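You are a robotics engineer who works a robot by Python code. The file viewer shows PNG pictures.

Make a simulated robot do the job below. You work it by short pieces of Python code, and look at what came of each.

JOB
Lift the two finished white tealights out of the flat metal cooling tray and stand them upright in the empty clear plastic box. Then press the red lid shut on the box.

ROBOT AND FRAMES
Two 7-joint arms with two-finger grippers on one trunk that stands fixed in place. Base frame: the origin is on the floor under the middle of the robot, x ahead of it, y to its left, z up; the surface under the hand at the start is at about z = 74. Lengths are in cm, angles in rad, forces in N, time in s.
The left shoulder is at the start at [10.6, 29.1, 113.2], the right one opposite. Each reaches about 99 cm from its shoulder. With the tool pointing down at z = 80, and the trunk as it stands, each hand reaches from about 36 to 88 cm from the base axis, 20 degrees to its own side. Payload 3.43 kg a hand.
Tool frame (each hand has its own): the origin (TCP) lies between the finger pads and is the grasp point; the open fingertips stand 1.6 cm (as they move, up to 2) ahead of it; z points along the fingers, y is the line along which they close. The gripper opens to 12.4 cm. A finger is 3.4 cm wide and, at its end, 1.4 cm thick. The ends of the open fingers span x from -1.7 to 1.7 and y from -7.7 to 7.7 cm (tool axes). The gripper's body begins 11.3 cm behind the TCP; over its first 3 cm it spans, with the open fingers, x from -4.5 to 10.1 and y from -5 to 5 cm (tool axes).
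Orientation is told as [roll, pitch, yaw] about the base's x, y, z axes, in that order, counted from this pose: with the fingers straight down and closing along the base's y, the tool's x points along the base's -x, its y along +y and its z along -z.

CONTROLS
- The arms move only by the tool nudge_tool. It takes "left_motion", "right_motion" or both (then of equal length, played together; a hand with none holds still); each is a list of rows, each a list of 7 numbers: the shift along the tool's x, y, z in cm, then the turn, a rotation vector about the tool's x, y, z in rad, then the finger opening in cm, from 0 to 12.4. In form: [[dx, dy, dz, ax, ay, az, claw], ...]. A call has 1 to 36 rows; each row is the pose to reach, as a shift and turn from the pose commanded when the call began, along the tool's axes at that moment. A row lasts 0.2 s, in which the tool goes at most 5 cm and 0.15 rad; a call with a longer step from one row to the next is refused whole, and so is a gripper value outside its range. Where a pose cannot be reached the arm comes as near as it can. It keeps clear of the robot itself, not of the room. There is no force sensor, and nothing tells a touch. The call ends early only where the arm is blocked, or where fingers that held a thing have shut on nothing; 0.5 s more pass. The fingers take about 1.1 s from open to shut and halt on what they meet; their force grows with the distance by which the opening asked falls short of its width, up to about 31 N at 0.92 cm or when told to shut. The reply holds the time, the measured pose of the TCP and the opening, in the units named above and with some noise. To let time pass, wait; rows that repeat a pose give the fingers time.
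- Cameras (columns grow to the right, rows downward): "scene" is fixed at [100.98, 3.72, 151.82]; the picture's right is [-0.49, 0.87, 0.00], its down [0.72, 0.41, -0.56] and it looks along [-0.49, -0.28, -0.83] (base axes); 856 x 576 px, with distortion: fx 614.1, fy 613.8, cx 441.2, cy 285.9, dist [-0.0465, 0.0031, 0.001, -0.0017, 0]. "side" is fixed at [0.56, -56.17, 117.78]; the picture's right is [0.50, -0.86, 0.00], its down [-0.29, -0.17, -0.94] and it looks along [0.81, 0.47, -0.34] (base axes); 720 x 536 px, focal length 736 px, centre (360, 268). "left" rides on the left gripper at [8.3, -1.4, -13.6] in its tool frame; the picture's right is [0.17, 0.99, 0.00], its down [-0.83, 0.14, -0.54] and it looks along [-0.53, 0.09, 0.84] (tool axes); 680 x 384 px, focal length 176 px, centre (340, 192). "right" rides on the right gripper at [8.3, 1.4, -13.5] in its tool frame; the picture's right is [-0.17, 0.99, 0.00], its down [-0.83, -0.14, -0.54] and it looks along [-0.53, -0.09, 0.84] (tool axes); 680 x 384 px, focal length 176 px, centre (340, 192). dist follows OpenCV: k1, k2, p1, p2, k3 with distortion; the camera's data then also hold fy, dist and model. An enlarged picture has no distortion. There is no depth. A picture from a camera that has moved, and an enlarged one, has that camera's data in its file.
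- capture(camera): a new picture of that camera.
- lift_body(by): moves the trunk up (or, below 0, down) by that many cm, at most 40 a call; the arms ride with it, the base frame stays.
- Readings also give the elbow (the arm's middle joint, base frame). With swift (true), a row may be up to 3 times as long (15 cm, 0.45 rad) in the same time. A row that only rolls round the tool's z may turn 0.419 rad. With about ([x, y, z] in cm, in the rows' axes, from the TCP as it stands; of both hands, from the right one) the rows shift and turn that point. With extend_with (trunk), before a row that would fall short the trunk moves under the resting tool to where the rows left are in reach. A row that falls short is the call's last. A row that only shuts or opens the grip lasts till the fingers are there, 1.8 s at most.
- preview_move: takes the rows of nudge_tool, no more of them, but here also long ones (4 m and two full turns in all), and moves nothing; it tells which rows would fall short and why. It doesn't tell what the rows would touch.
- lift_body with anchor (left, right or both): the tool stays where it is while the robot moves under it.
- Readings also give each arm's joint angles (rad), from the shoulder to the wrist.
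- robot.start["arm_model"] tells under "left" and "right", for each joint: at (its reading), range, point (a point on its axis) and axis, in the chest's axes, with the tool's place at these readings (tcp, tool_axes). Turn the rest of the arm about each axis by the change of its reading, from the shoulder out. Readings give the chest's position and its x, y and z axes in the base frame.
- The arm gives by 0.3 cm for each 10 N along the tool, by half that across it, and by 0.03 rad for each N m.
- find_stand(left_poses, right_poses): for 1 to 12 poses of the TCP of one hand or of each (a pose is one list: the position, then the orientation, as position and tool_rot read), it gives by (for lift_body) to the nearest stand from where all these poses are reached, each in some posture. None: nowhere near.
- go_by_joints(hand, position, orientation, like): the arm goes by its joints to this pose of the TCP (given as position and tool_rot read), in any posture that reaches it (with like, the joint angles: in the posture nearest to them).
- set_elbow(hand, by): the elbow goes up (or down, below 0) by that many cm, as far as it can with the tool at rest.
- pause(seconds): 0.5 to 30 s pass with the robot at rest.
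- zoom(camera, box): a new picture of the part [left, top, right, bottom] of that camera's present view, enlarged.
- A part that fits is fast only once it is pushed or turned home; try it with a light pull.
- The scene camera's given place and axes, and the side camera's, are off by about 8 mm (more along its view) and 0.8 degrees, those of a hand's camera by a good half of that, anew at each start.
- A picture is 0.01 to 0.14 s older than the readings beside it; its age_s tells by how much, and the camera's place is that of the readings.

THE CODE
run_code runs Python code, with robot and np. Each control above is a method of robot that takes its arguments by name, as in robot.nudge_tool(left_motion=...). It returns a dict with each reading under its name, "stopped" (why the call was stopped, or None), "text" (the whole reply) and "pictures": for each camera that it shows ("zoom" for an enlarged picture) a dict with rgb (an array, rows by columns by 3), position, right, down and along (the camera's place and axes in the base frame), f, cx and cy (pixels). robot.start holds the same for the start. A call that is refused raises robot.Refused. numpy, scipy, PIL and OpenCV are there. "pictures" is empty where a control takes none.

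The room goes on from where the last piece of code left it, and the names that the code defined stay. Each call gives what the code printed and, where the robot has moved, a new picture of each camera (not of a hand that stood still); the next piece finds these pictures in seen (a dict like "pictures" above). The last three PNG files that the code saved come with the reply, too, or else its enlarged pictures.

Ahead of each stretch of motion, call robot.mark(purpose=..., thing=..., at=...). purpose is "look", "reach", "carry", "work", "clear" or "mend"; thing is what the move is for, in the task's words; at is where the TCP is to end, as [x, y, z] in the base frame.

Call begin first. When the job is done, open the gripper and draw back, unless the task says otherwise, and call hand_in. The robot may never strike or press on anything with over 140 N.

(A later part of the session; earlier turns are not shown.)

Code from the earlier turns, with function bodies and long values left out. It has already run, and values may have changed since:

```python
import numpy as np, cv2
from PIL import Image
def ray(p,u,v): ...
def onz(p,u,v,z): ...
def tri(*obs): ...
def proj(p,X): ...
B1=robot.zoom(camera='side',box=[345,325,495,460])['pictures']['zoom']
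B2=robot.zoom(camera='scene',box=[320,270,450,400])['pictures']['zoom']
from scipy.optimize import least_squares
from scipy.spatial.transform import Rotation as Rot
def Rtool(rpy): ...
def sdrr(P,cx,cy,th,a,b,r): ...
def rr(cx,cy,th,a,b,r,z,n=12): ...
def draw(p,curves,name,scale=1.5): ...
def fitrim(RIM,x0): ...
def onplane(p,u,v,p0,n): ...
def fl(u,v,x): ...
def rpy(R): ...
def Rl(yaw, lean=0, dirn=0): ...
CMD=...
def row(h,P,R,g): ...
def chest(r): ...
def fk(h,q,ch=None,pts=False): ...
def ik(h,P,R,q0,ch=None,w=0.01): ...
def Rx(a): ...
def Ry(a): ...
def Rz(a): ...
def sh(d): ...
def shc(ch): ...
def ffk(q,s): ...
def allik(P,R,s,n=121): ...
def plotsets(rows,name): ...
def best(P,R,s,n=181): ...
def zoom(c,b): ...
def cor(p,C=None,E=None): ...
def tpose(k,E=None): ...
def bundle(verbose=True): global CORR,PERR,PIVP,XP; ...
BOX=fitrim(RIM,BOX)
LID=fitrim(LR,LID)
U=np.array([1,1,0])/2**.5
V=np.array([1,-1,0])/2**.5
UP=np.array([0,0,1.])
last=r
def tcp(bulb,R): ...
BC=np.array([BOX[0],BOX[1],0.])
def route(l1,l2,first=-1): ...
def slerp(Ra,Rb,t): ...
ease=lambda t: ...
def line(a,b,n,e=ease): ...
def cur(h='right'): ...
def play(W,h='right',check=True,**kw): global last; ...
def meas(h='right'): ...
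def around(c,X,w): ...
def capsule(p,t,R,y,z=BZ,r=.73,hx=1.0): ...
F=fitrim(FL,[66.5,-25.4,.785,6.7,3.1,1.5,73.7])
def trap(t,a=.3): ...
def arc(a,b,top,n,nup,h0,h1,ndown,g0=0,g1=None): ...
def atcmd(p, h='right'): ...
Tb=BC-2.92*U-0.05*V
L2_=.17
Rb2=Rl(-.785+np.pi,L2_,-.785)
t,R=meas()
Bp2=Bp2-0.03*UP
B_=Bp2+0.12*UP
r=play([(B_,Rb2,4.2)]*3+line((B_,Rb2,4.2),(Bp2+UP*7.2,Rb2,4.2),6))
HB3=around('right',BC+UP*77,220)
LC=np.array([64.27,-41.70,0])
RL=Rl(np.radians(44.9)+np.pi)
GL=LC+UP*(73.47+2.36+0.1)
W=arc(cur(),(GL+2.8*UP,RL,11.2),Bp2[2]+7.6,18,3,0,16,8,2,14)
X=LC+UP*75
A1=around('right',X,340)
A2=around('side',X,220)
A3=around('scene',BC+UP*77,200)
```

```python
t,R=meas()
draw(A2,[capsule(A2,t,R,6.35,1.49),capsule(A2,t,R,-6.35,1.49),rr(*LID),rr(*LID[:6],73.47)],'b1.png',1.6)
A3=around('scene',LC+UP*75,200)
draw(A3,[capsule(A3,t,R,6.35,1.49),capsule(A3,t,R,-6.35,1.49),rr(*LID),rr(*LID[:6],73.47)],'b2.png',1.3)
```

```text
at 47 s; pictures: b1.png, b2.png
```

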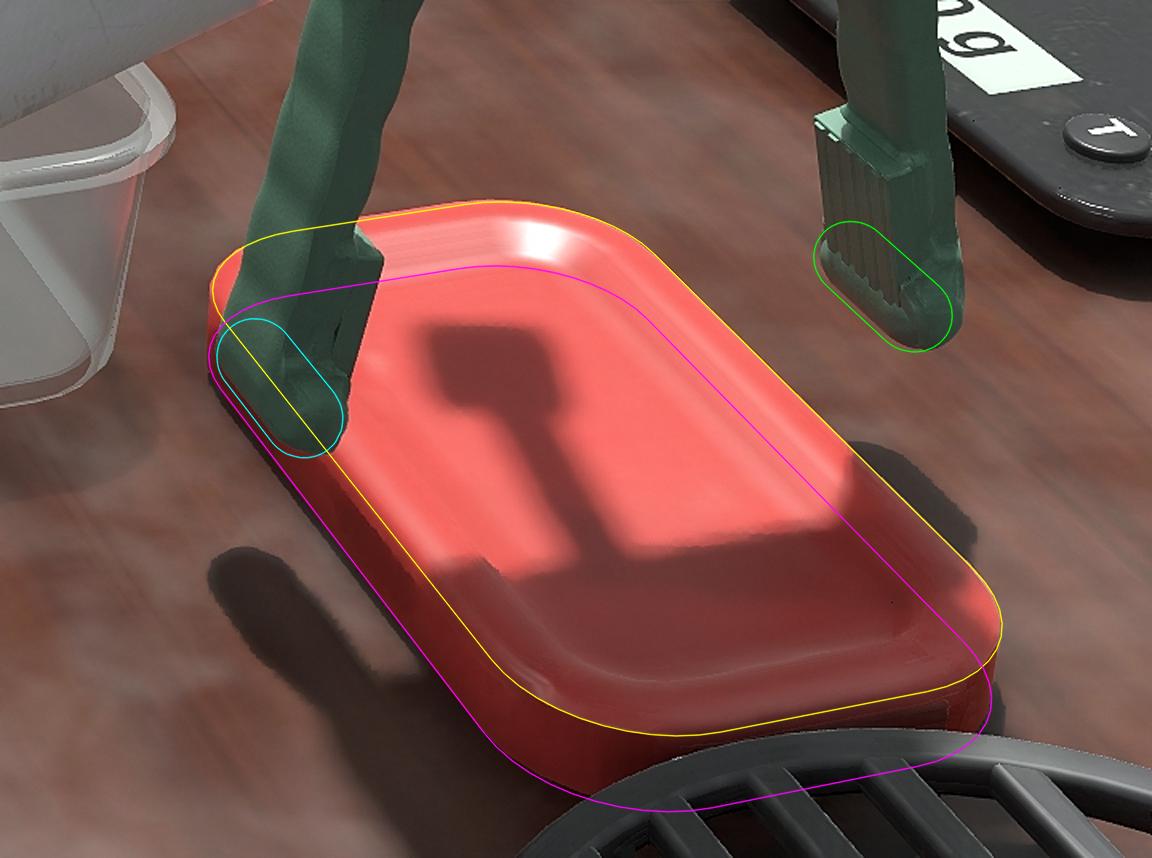

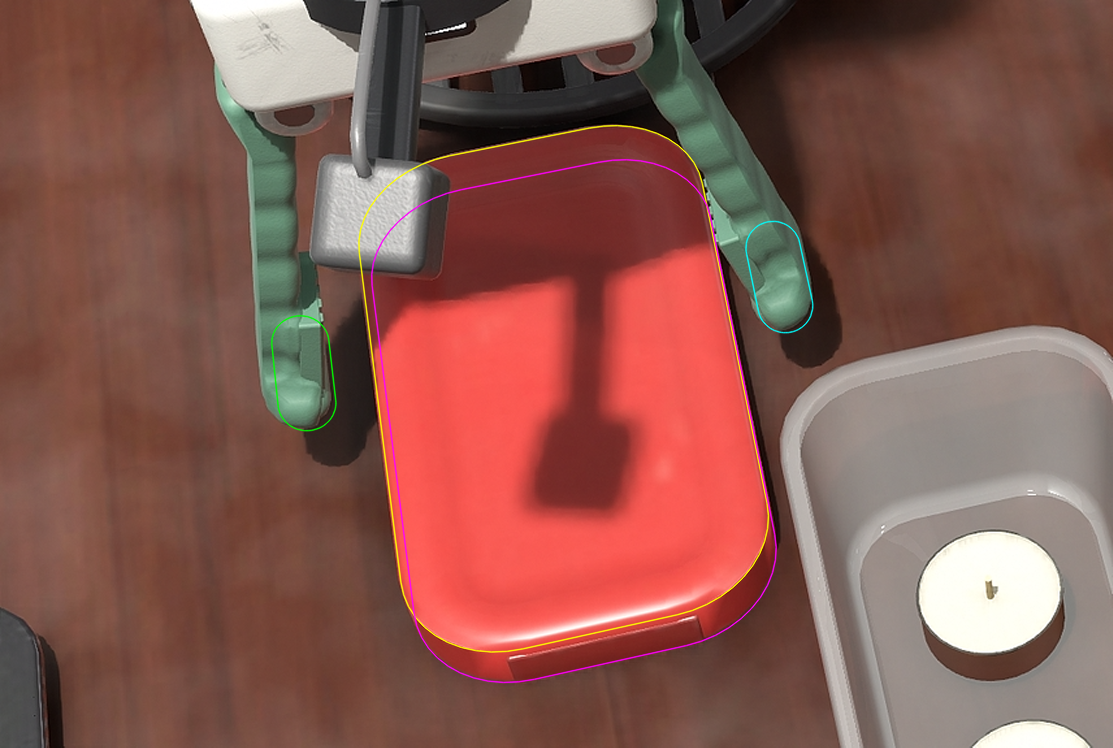

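```python
GL=CMD['right'][0]-2.95*UP-0.06*V+0.04*U
play(line(cur(),(GL,RL,11.2),5)+[(GL,RL,8.5)]*2)
X=LC+UP*75
A1=around('right',X+2*U,380);A2=around('side',X,220);A3=around('scene',X,200)
t,R=meas();print(last['right_tool_rot'])
for p,n in((A1,'b1.png'),(A2,'b2.png'),(A3,'b3.png')):
    draw(p,[capsule(p,t,R,5.55,1.64),capsule(p,t,R,-5.55,1.64),rr(*LID),rr(*LID[:6],73.47)],n,1.4)
LG=(A1,A2,A3,t,R)
```

```text
t 49.2 stopped None pos [64.23, -41.72, 75.8] err [-0.03 -0.09  0.02] roterr(mrad) [-4.25 -1.4  -2.06] gap 9.77 q [2.782, 0.782, -2.206, 1.623, -1.278, 0.321, -1.573] chest [11.81, 0.0, 103.9]
[0.004, -0.002, -2.36]
at 49 s; pictures: scene, right, side, b1.png, b2.png, b3.png
```

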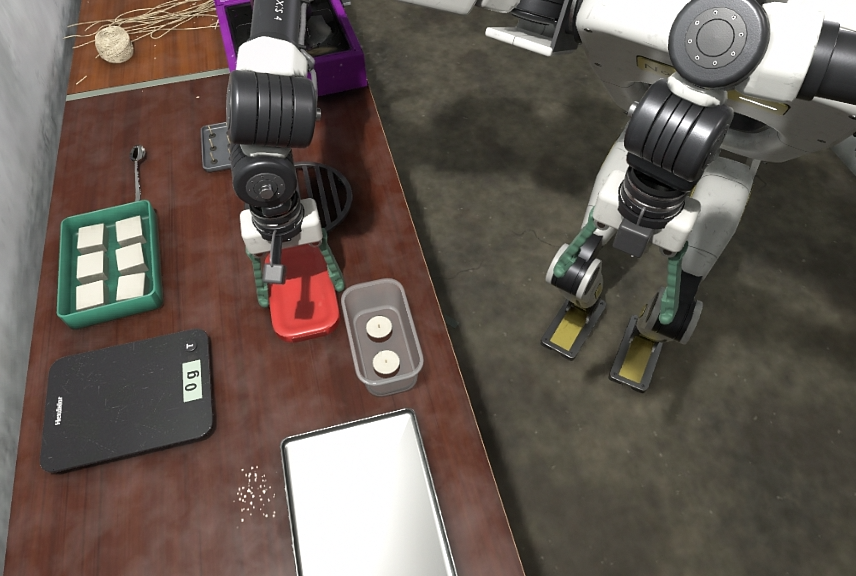

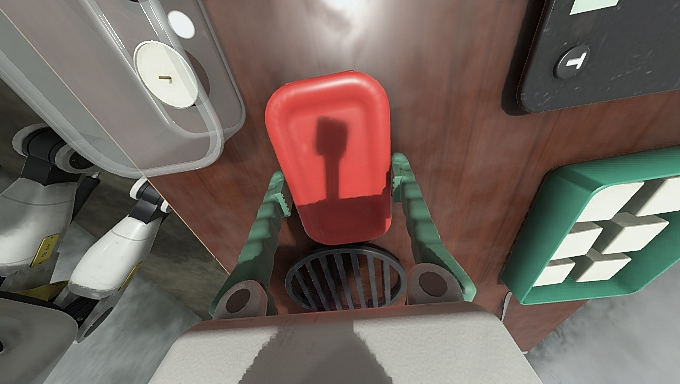

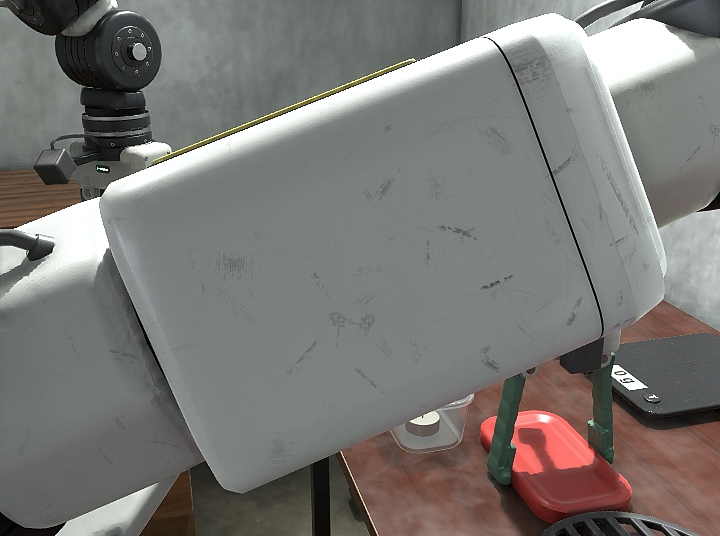

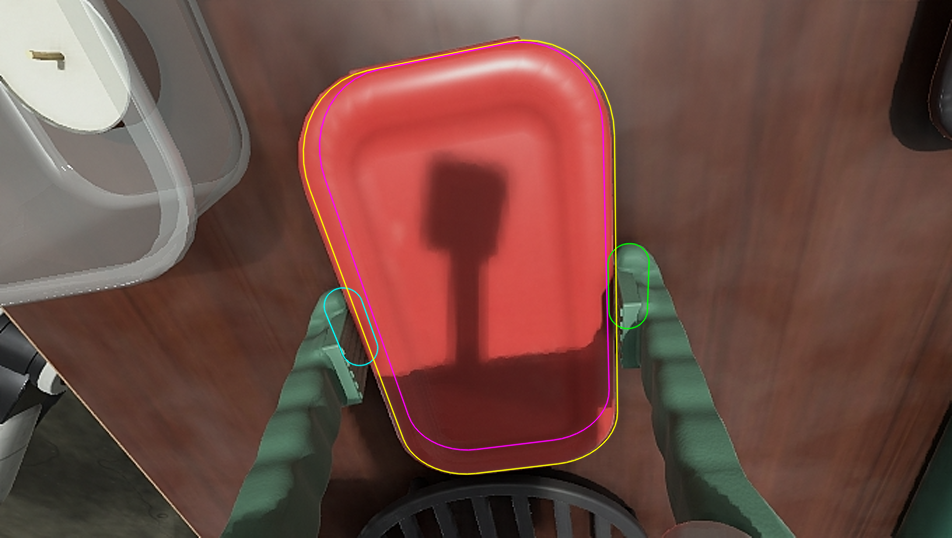

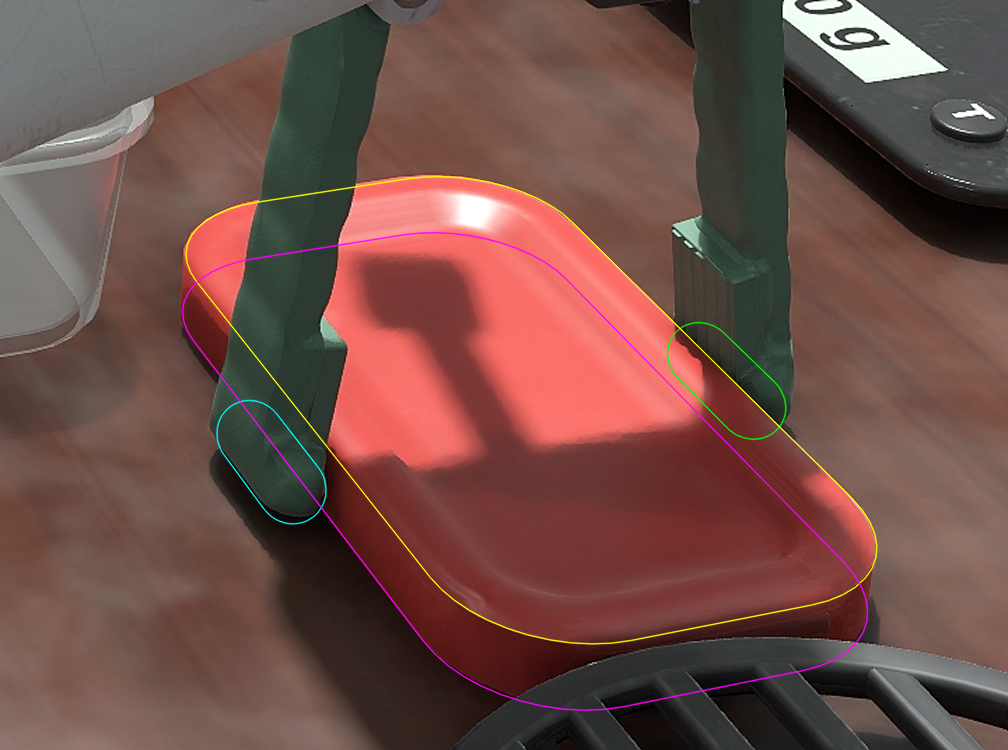

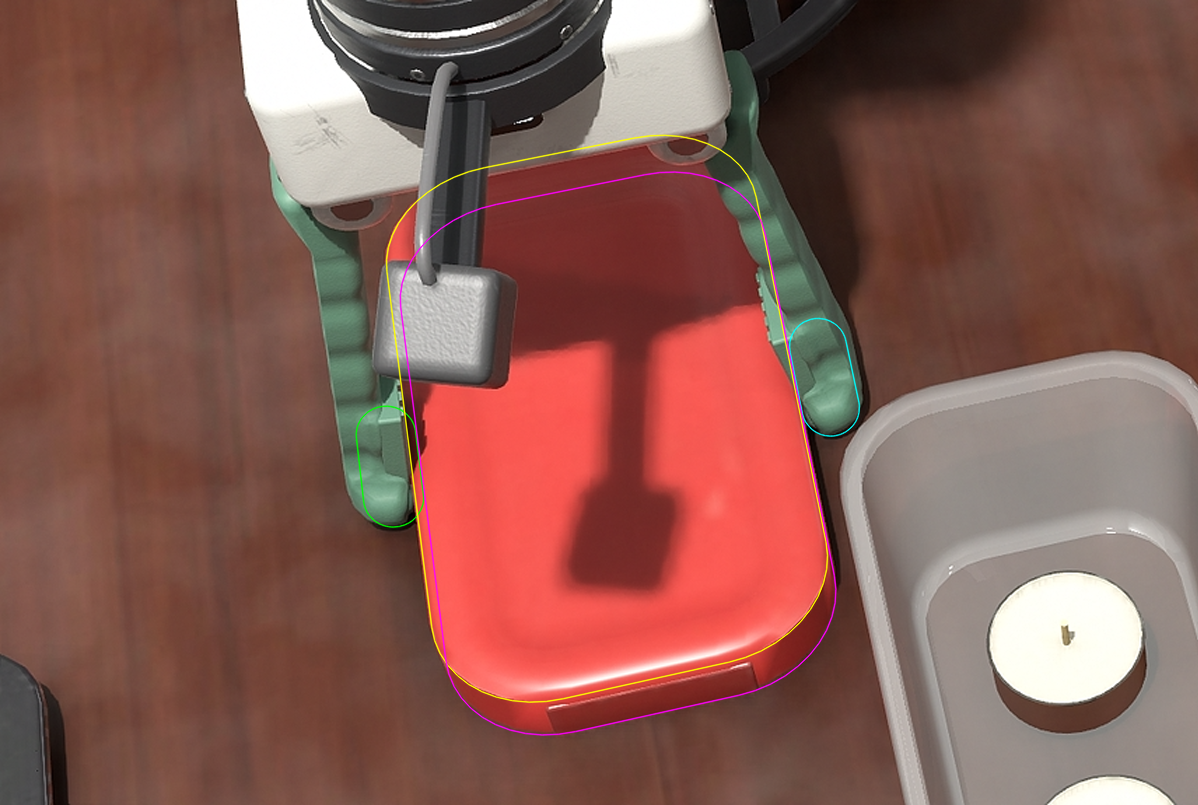

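```python
PB=GL+np.array([BOX[0]-LID[0],BOX[1]-LID[1],6.65]);RB=Rl(np.radians(45.0)+np.pi)
robot.mark(purpose='carry',thing='red lid',at=[float(a) for a in PB-1.6*UP])
W=arc(cur(),(PB,RB,8.5),GL[2]+7.7,17,7,5,15,5)
for w in W: print(np.round([(w[0]-BC)@U,(w[0]-BC)@V,w[0][2]-2.33],1),end=' ')
play(W)
X=BC+UP*80
A1=around('right',X+2*U+1.6*UP,380);A2=around('side',X-2*UP,180);A3=around('scene',X-UP,200);A4=around('left',X-UP,200)
t,R=meas();print(last['right_tool_rot'])
LH=np.r_[BOX[:3],LID[3:6]]
for p,n in((A4,'b1.png'),(A2,'b2.png'),(A3,'b3.png')):
    draw(p,[rr(*LH,LID[6]+6.65),rr(*LH,73.47+6.65),rr(*BOX)],n,1.4)
```

```text
[-13.    9.9  73.8] [-13.    9.9  74.9] [-13.    9.9  76.4] [-13.    9.9  78.2] [-13.    9.9  79.7] [-12.7   9.6  80.8] [-11.8   8.9  81.1] [-10.2   7.7  81.1] [-8.4  6.3 81.1] [-6.5  4.9 81.1] [-4.6  3.5 81.1] [-2.8  2.  81.1] [-1.2  0.8 81. ] [-0.3  0.1 80.8] [ 0.  -0.1 80.5] [ 0.  -0.1 80.2] [ 0.  -0.1 80.1] t 52.9 stopped None pos [66.5, -25.34, 82.53] err [ 0.07 -0.01  0.1 ] roterr(mrad) [ 2.83  2.82 -2.81] gap 9.77 q [2.801, 0.466, -2.053, 1.564, -1.337, 0.454, -1.312] chest [11.79, 0.0, 103.92]
[-0.004, 0.0, -2.359]
at 53 s; pictures: scene, right, side, b1.png, b2.png, b3.png
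```

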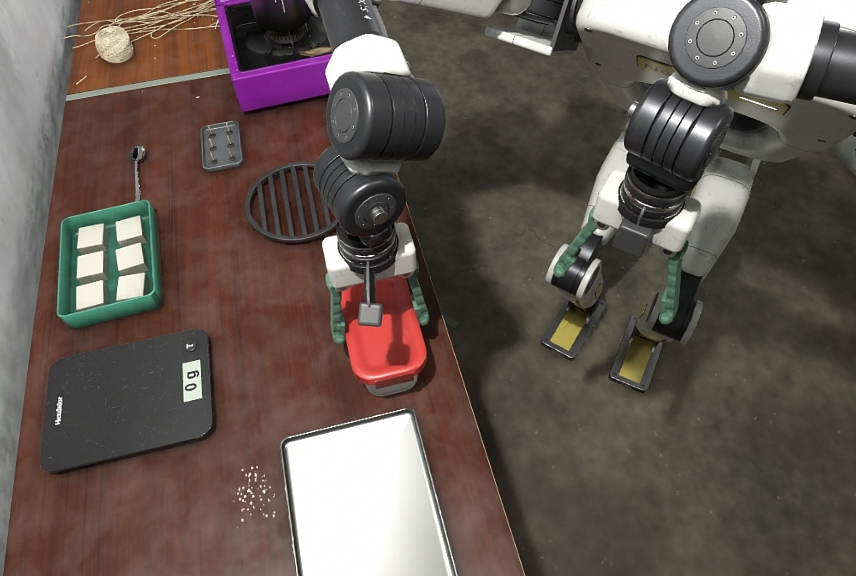

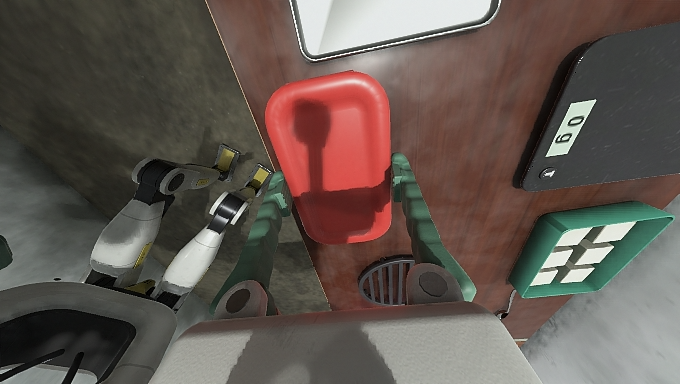

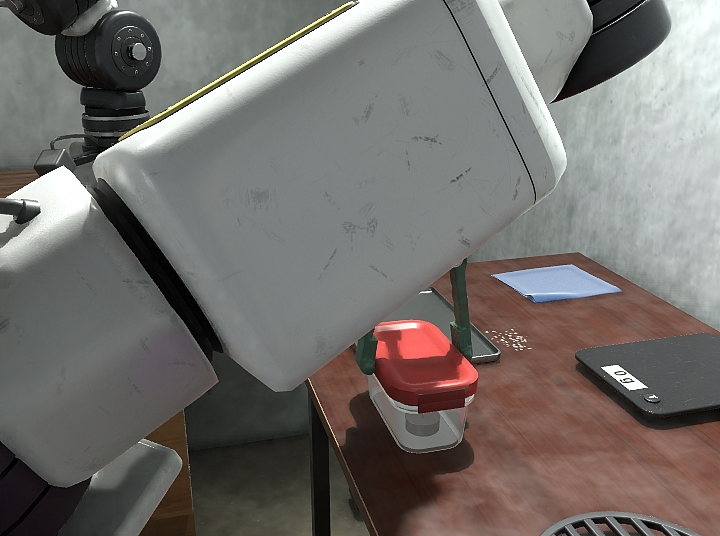

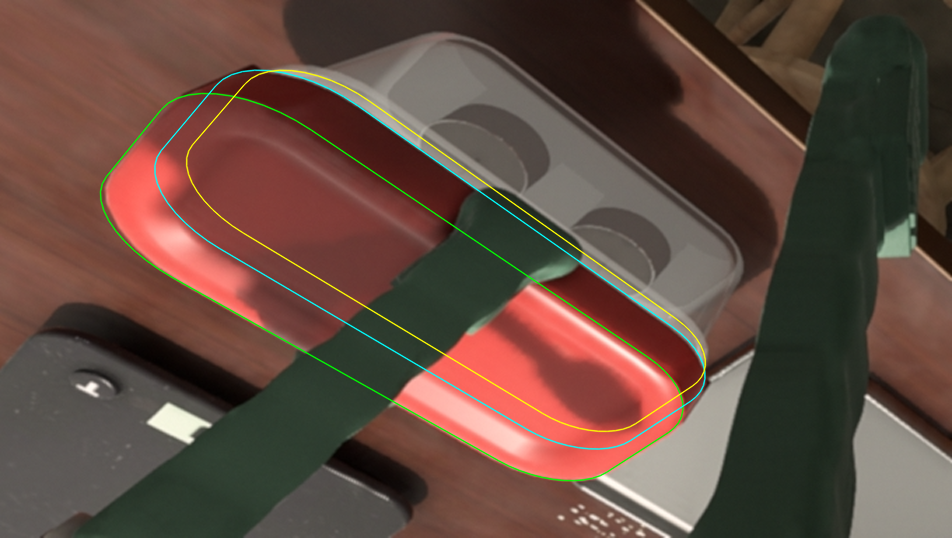

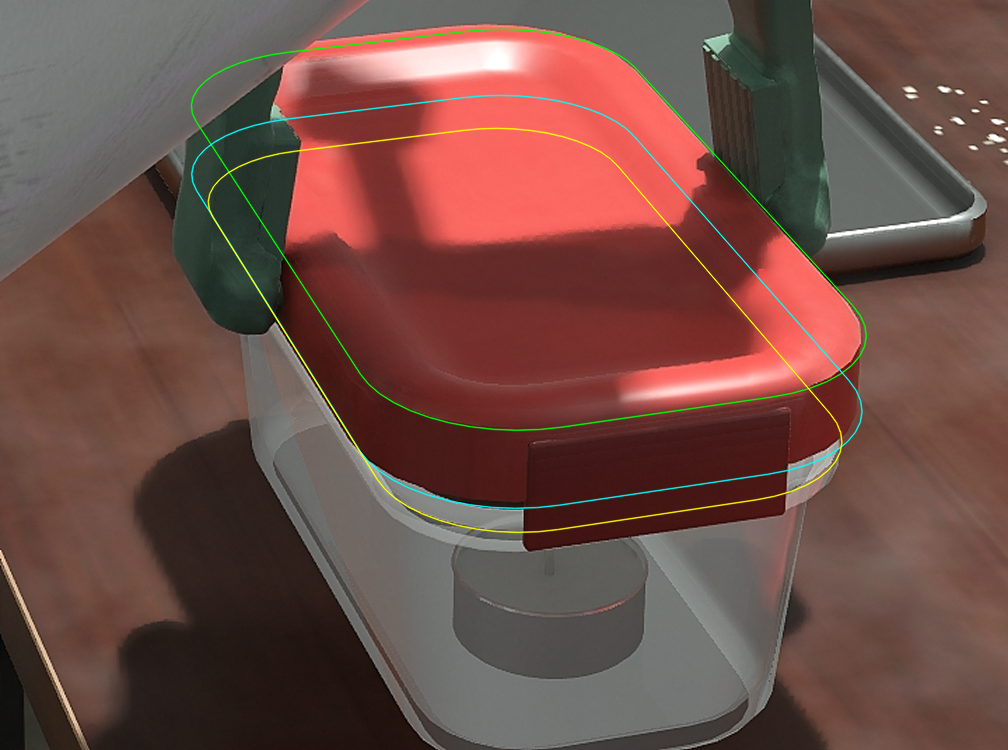

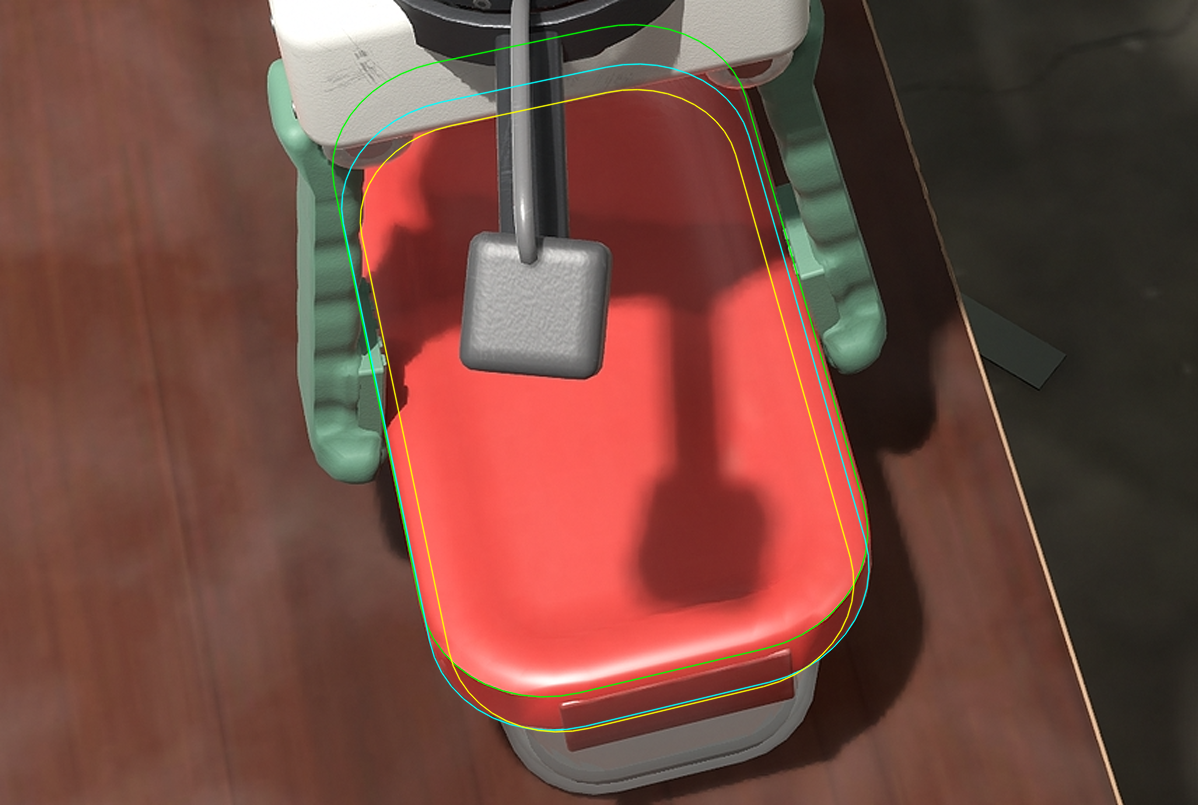

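```python
PB2=PB+0.05*V+0.02*U-2.0*UP
robot.mark(purpose='work',thing='red lid',at=[float(a) for a in PB2])
a=cur();W=line(a,(PB2,RB,8.5),7)
W=[(np.r_[PB2[:2],w[0][2]],w[1],w[2]) for w in W]
play(W)
def lidshots(dz):
    global A1,A2,A3,A4
    X=BC+UP*80
    A2=around('side',X-3*UP,200);A3=around('scene',X-UP,200);A4=around('left',X-UP,200)
    for p,n in((A4,'b1.png'),(A2,'b2.png'),(A3,'b3.png')):
        draw(p,[rr(*LH,LID[6]+dz),rr(*LH,73.47+dz),rr(*F)],n,1.4)
dz=last['right_position'][2]-75.8;print(dz);lidshots(dz)
```

```text
t 54.5 stopped None pos [66.57, -25.35, 81.46] err [ 0.09 -0.    1.03] roterr(mrad) [-9.89  2.85 -3.78] gap 9.77 q [2.78, 0.457, -2.056, 1.557, -1.332, 0.433, -1.309] chest [11.58, 0.11, 104.06]
5.659999999999997
at 55 s; pictures: scene, right, side, b1.png, b2.png, b3.png
```

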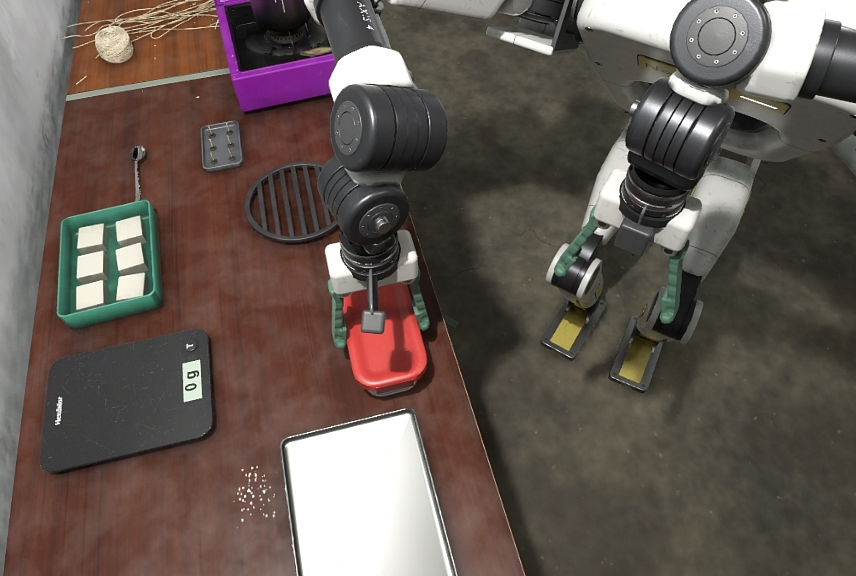

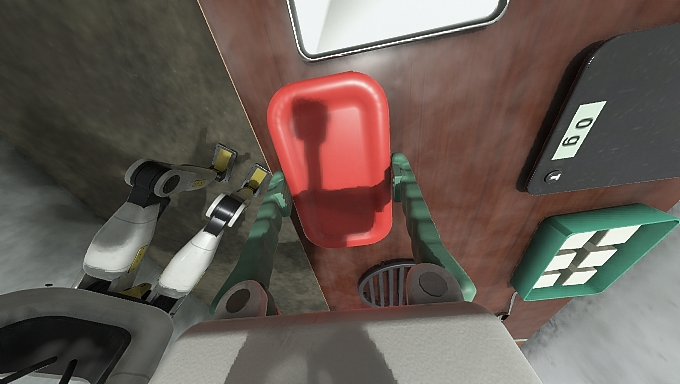

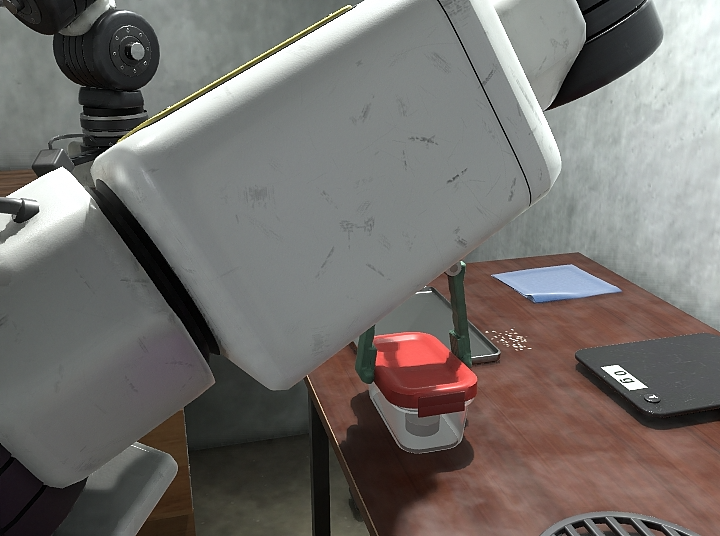

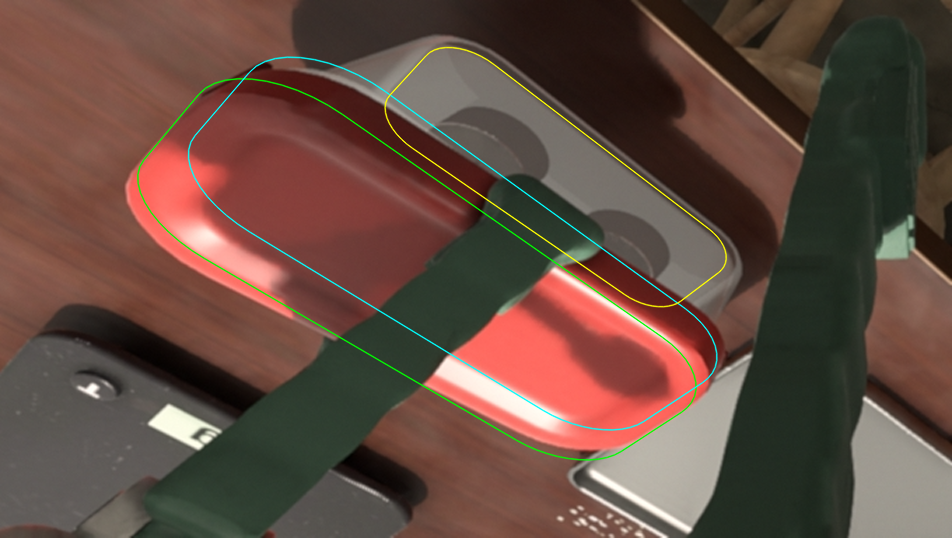

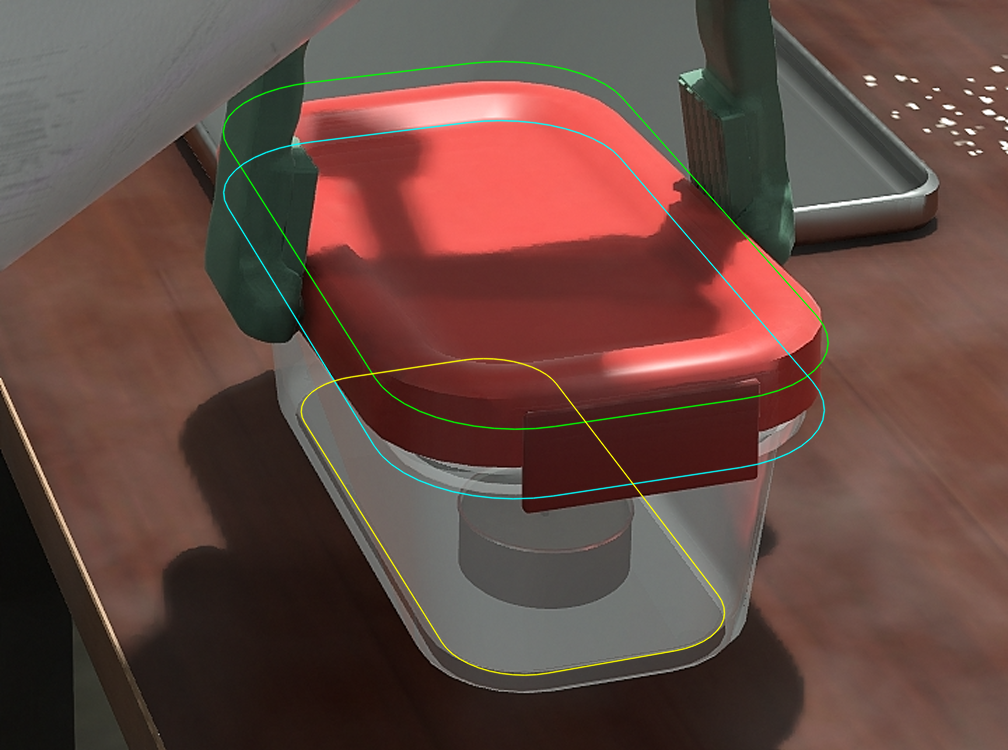

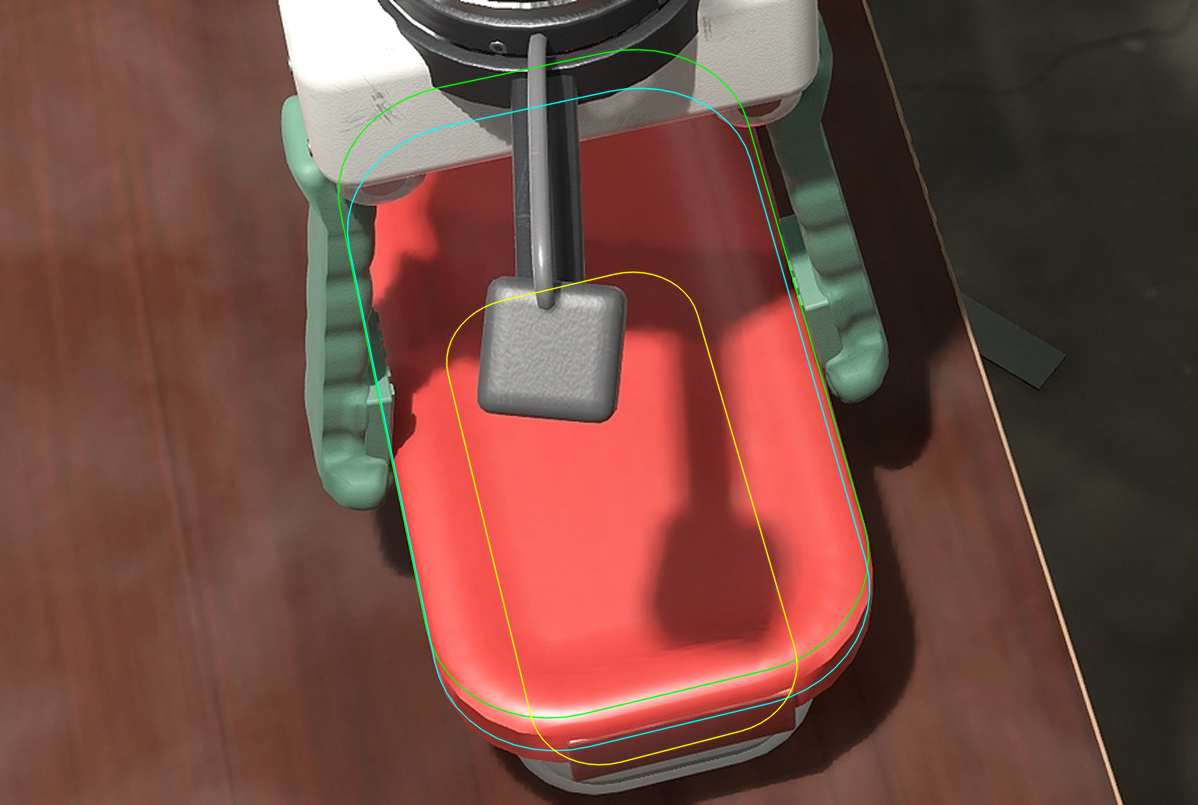

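```python
E1=around('side',BC-7.5*U+UP*79.5,120);E2=around('left',BC-4*V+UP*79,130);E3=around('scene',BC+6*U+UP*79,143)
```

```text
at 55 s; pictures: 297_zoom.png, 299_zoom.png, 301_zoom.png
```

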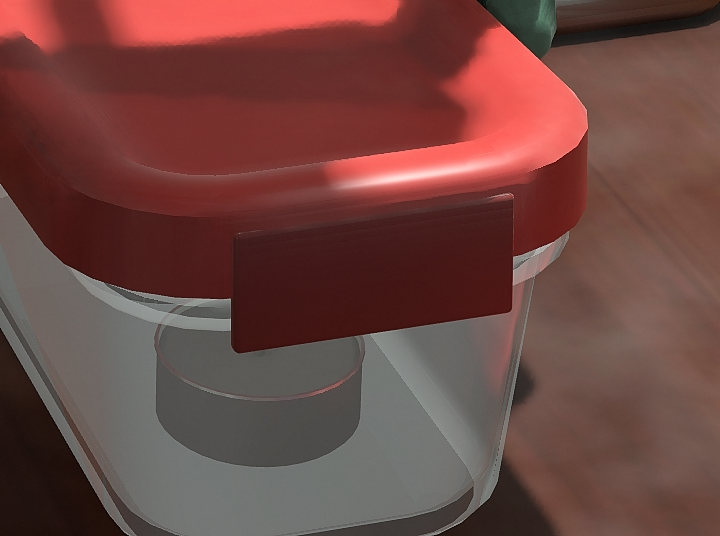

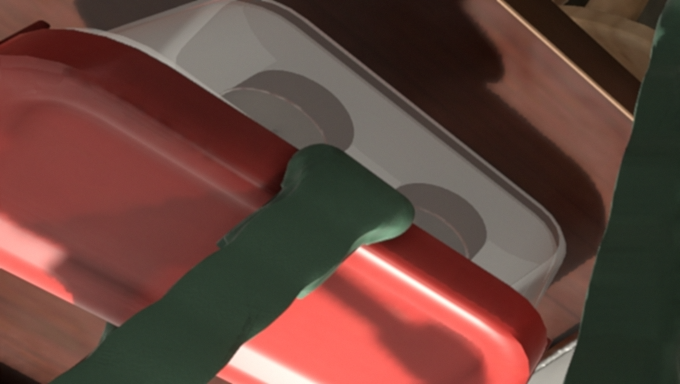

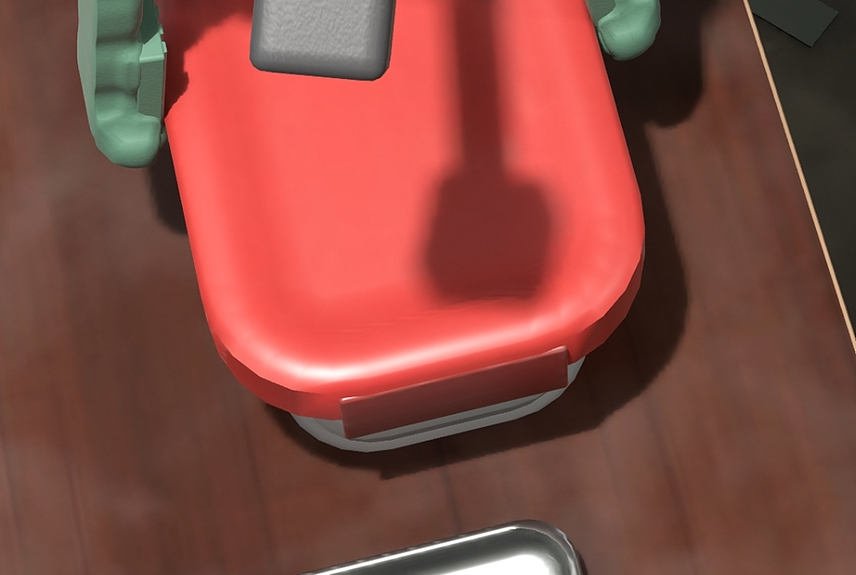

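```python
X=BC+UP*80
S2=around('side',X-2*UP,180);S3=around('scene',X-UP,200)
k=1/1.4
TAB={'hover':[(S2,-1,-1,1,529*k,444*k),(S2,-1,1,1,790*k,407*k),(S2,-1,-1,0,523*k,551*k),(S2,-1,1,0,786*k,513*k),(S3,1,1,1,561*k,703*k),(S3,1,-1,1,791*k,650*k),(S3,1,1,0,568*k,752*k),(S3,1,-1,0,795*k,698*k)],
'now':[(E1,-1,-1,1,233,236),(E1,-1,1,1,513,194),(E1,-1,-1,0,232,354),(E1,-1,1,0,512,311),(E3,1,1,1,341,399),(E3,1,-1,1,566,347),(E3,1,1,0,346,440),(E3,1,-1,0,568,386)]}
Ru=np.stack([U,-V,UP],1)
def res(x):
    a,w,h=x[:3];r=[]
    for i,n in enumerate(TAB):
        p6=x[3+6*i:9+6*i];Rm=Ru@Rot.from_rotvec(p6[3:]).as_matrix()
        for p,su,sv,top,u,v in TAB[n]:
            r+=list(proj(cor(p),BC+p6[0]*U+p6[1]*V+p6[2]*UP+Rm@[su*a,-sv*w,0.65 if top else 0.65-h])[0]-[u,v])
    r+=list(x[6:8]/0.003)
    return r
s=least_squares(res,[8.65,2.5,2.3,0,0,81,0,0,0,0,0,80,0,.07,0]);print(s.x[:3],s.x[3:6],np.degrees(s.x[6:9]),s.x[9:12],np.degrees(s.x[12:]),np.round(s.fun,1))
draw(E1,[rr(*BOX),rr(*F),rr(*Tb[:2],0,1.92,1.92,1.92,75.35)],'b1.png',1.4)
N=zoom('side',[345,325,495,460]);Image.fromarray(np.dstack([B1['rgb'][...,1],N['rgb'][...,1],N['rgb'][...,1]])).save('b2.png')
N=zoom('scene',[320,270,450,400]);Image.fromarray(np.dstack([B2['rgb'][...,1],N['rgb'][...,1],N['rgb'][...,1]])).save('b3.png')
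```

```text
[8.56 2.48 2.17] [-0.01 -0.11 80.86] [-0.   -0.06 -0.39] [ 0.1  -0.09 79.87] [-0.38  3.52 -0.38] [-0.8 -0.3  0.1 -0.1  1.5  0.3 -0.9  0.2 -0.9  1.   0.4  0.5  0.4 -1.2
  0.1 -0.4 -0.1 -0.4 -0.3  0.1  1.5  0.2 -1.   0.2 -1.8  0.6  1.5  0.
 -0.2 -1.5  0.8  0.7 -0.  -0.3]
at 55 s; pictures: b1.png, b2.png, b3.png
```

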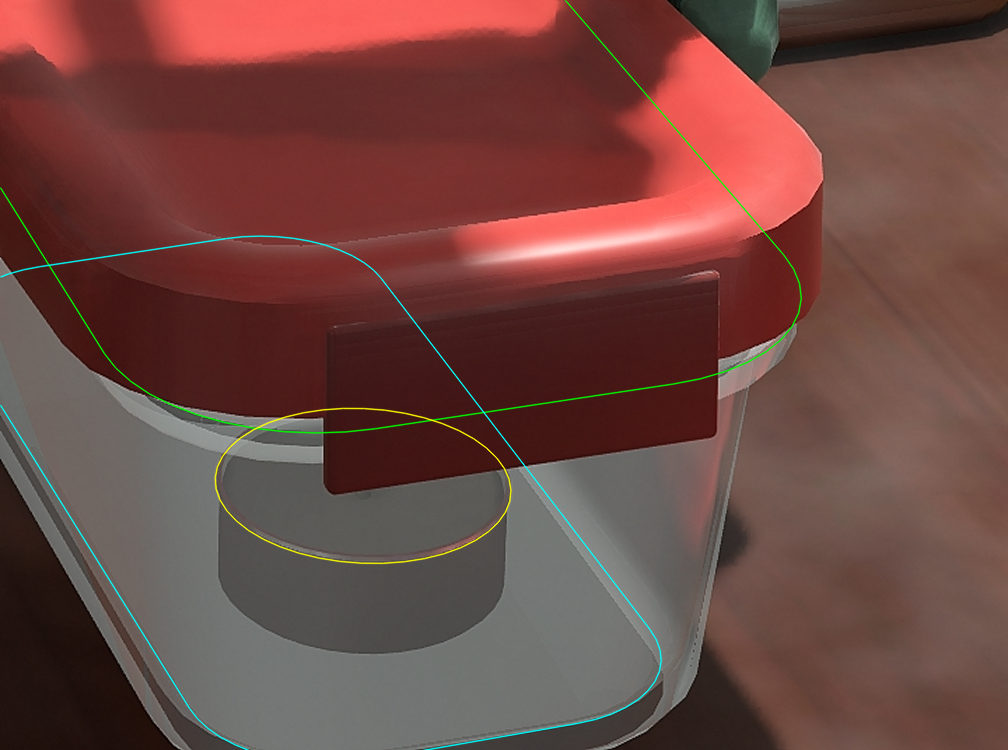

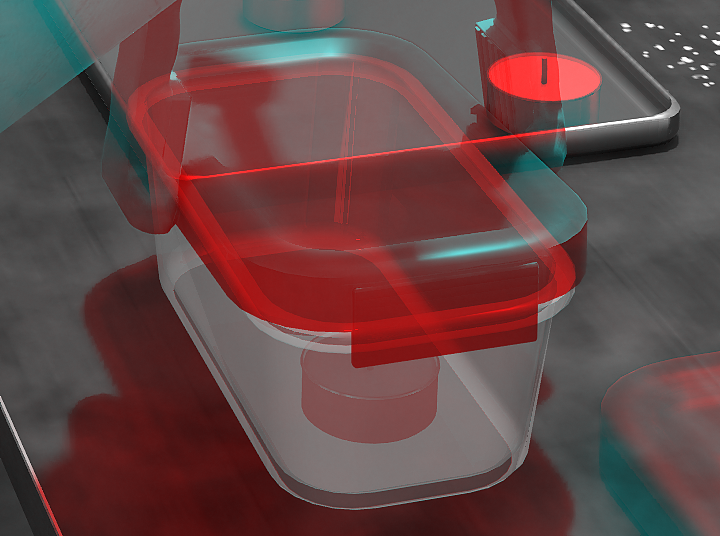

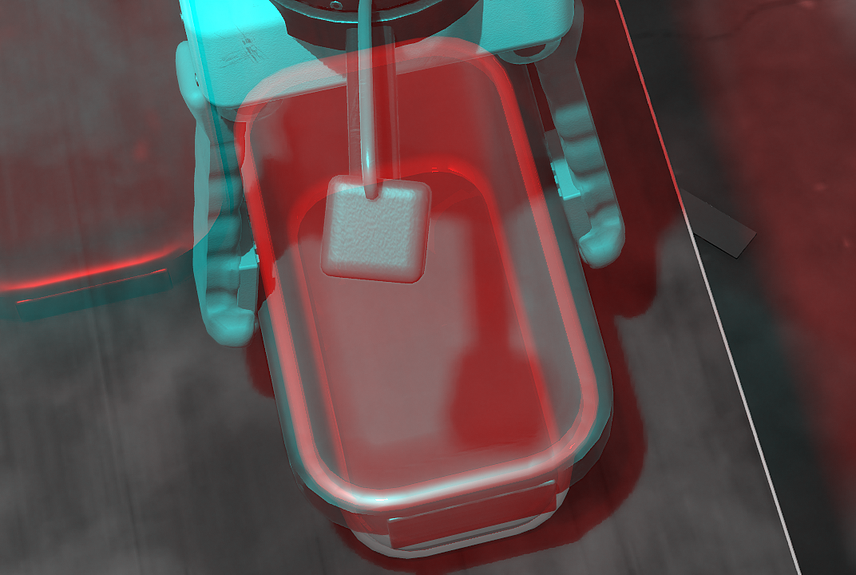

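```python
a=cur();RB2=Rl(np.radians(45.4)+np.pi)
up=(a[0]+1.15*UP,a[1],8.5);sft=(up[0]+0.10*V-0.08*U,RB2,8.5);dn=(sft[0]-1.25*UP,RB2,8.5)
robot.mark(purpose='mend',thing='red lid',at=[float(x) for x in dn[0]])
play(line(a,up,3)+line(up,sft,2)+line(sft,dn,6))
dz=last['right_position'][2]-75.8;print(dz);lidshots(dz)
```

```text
t 56.8 stopped None pos [66.54, -25.46, 81.12] err [0.04 0.02 0.79] roterr(mrad) [  9.96 -11.26  -3.79] gap 9.77 q [2.773, 0.487, -2.044, 1.585, -1.314, 0.41, -1.306] chest [11.61, 0.01, 103.99]
5.320000000000007
at 57 s; pictures: scene, right, side, b1.png, b2.png, b3.png
```

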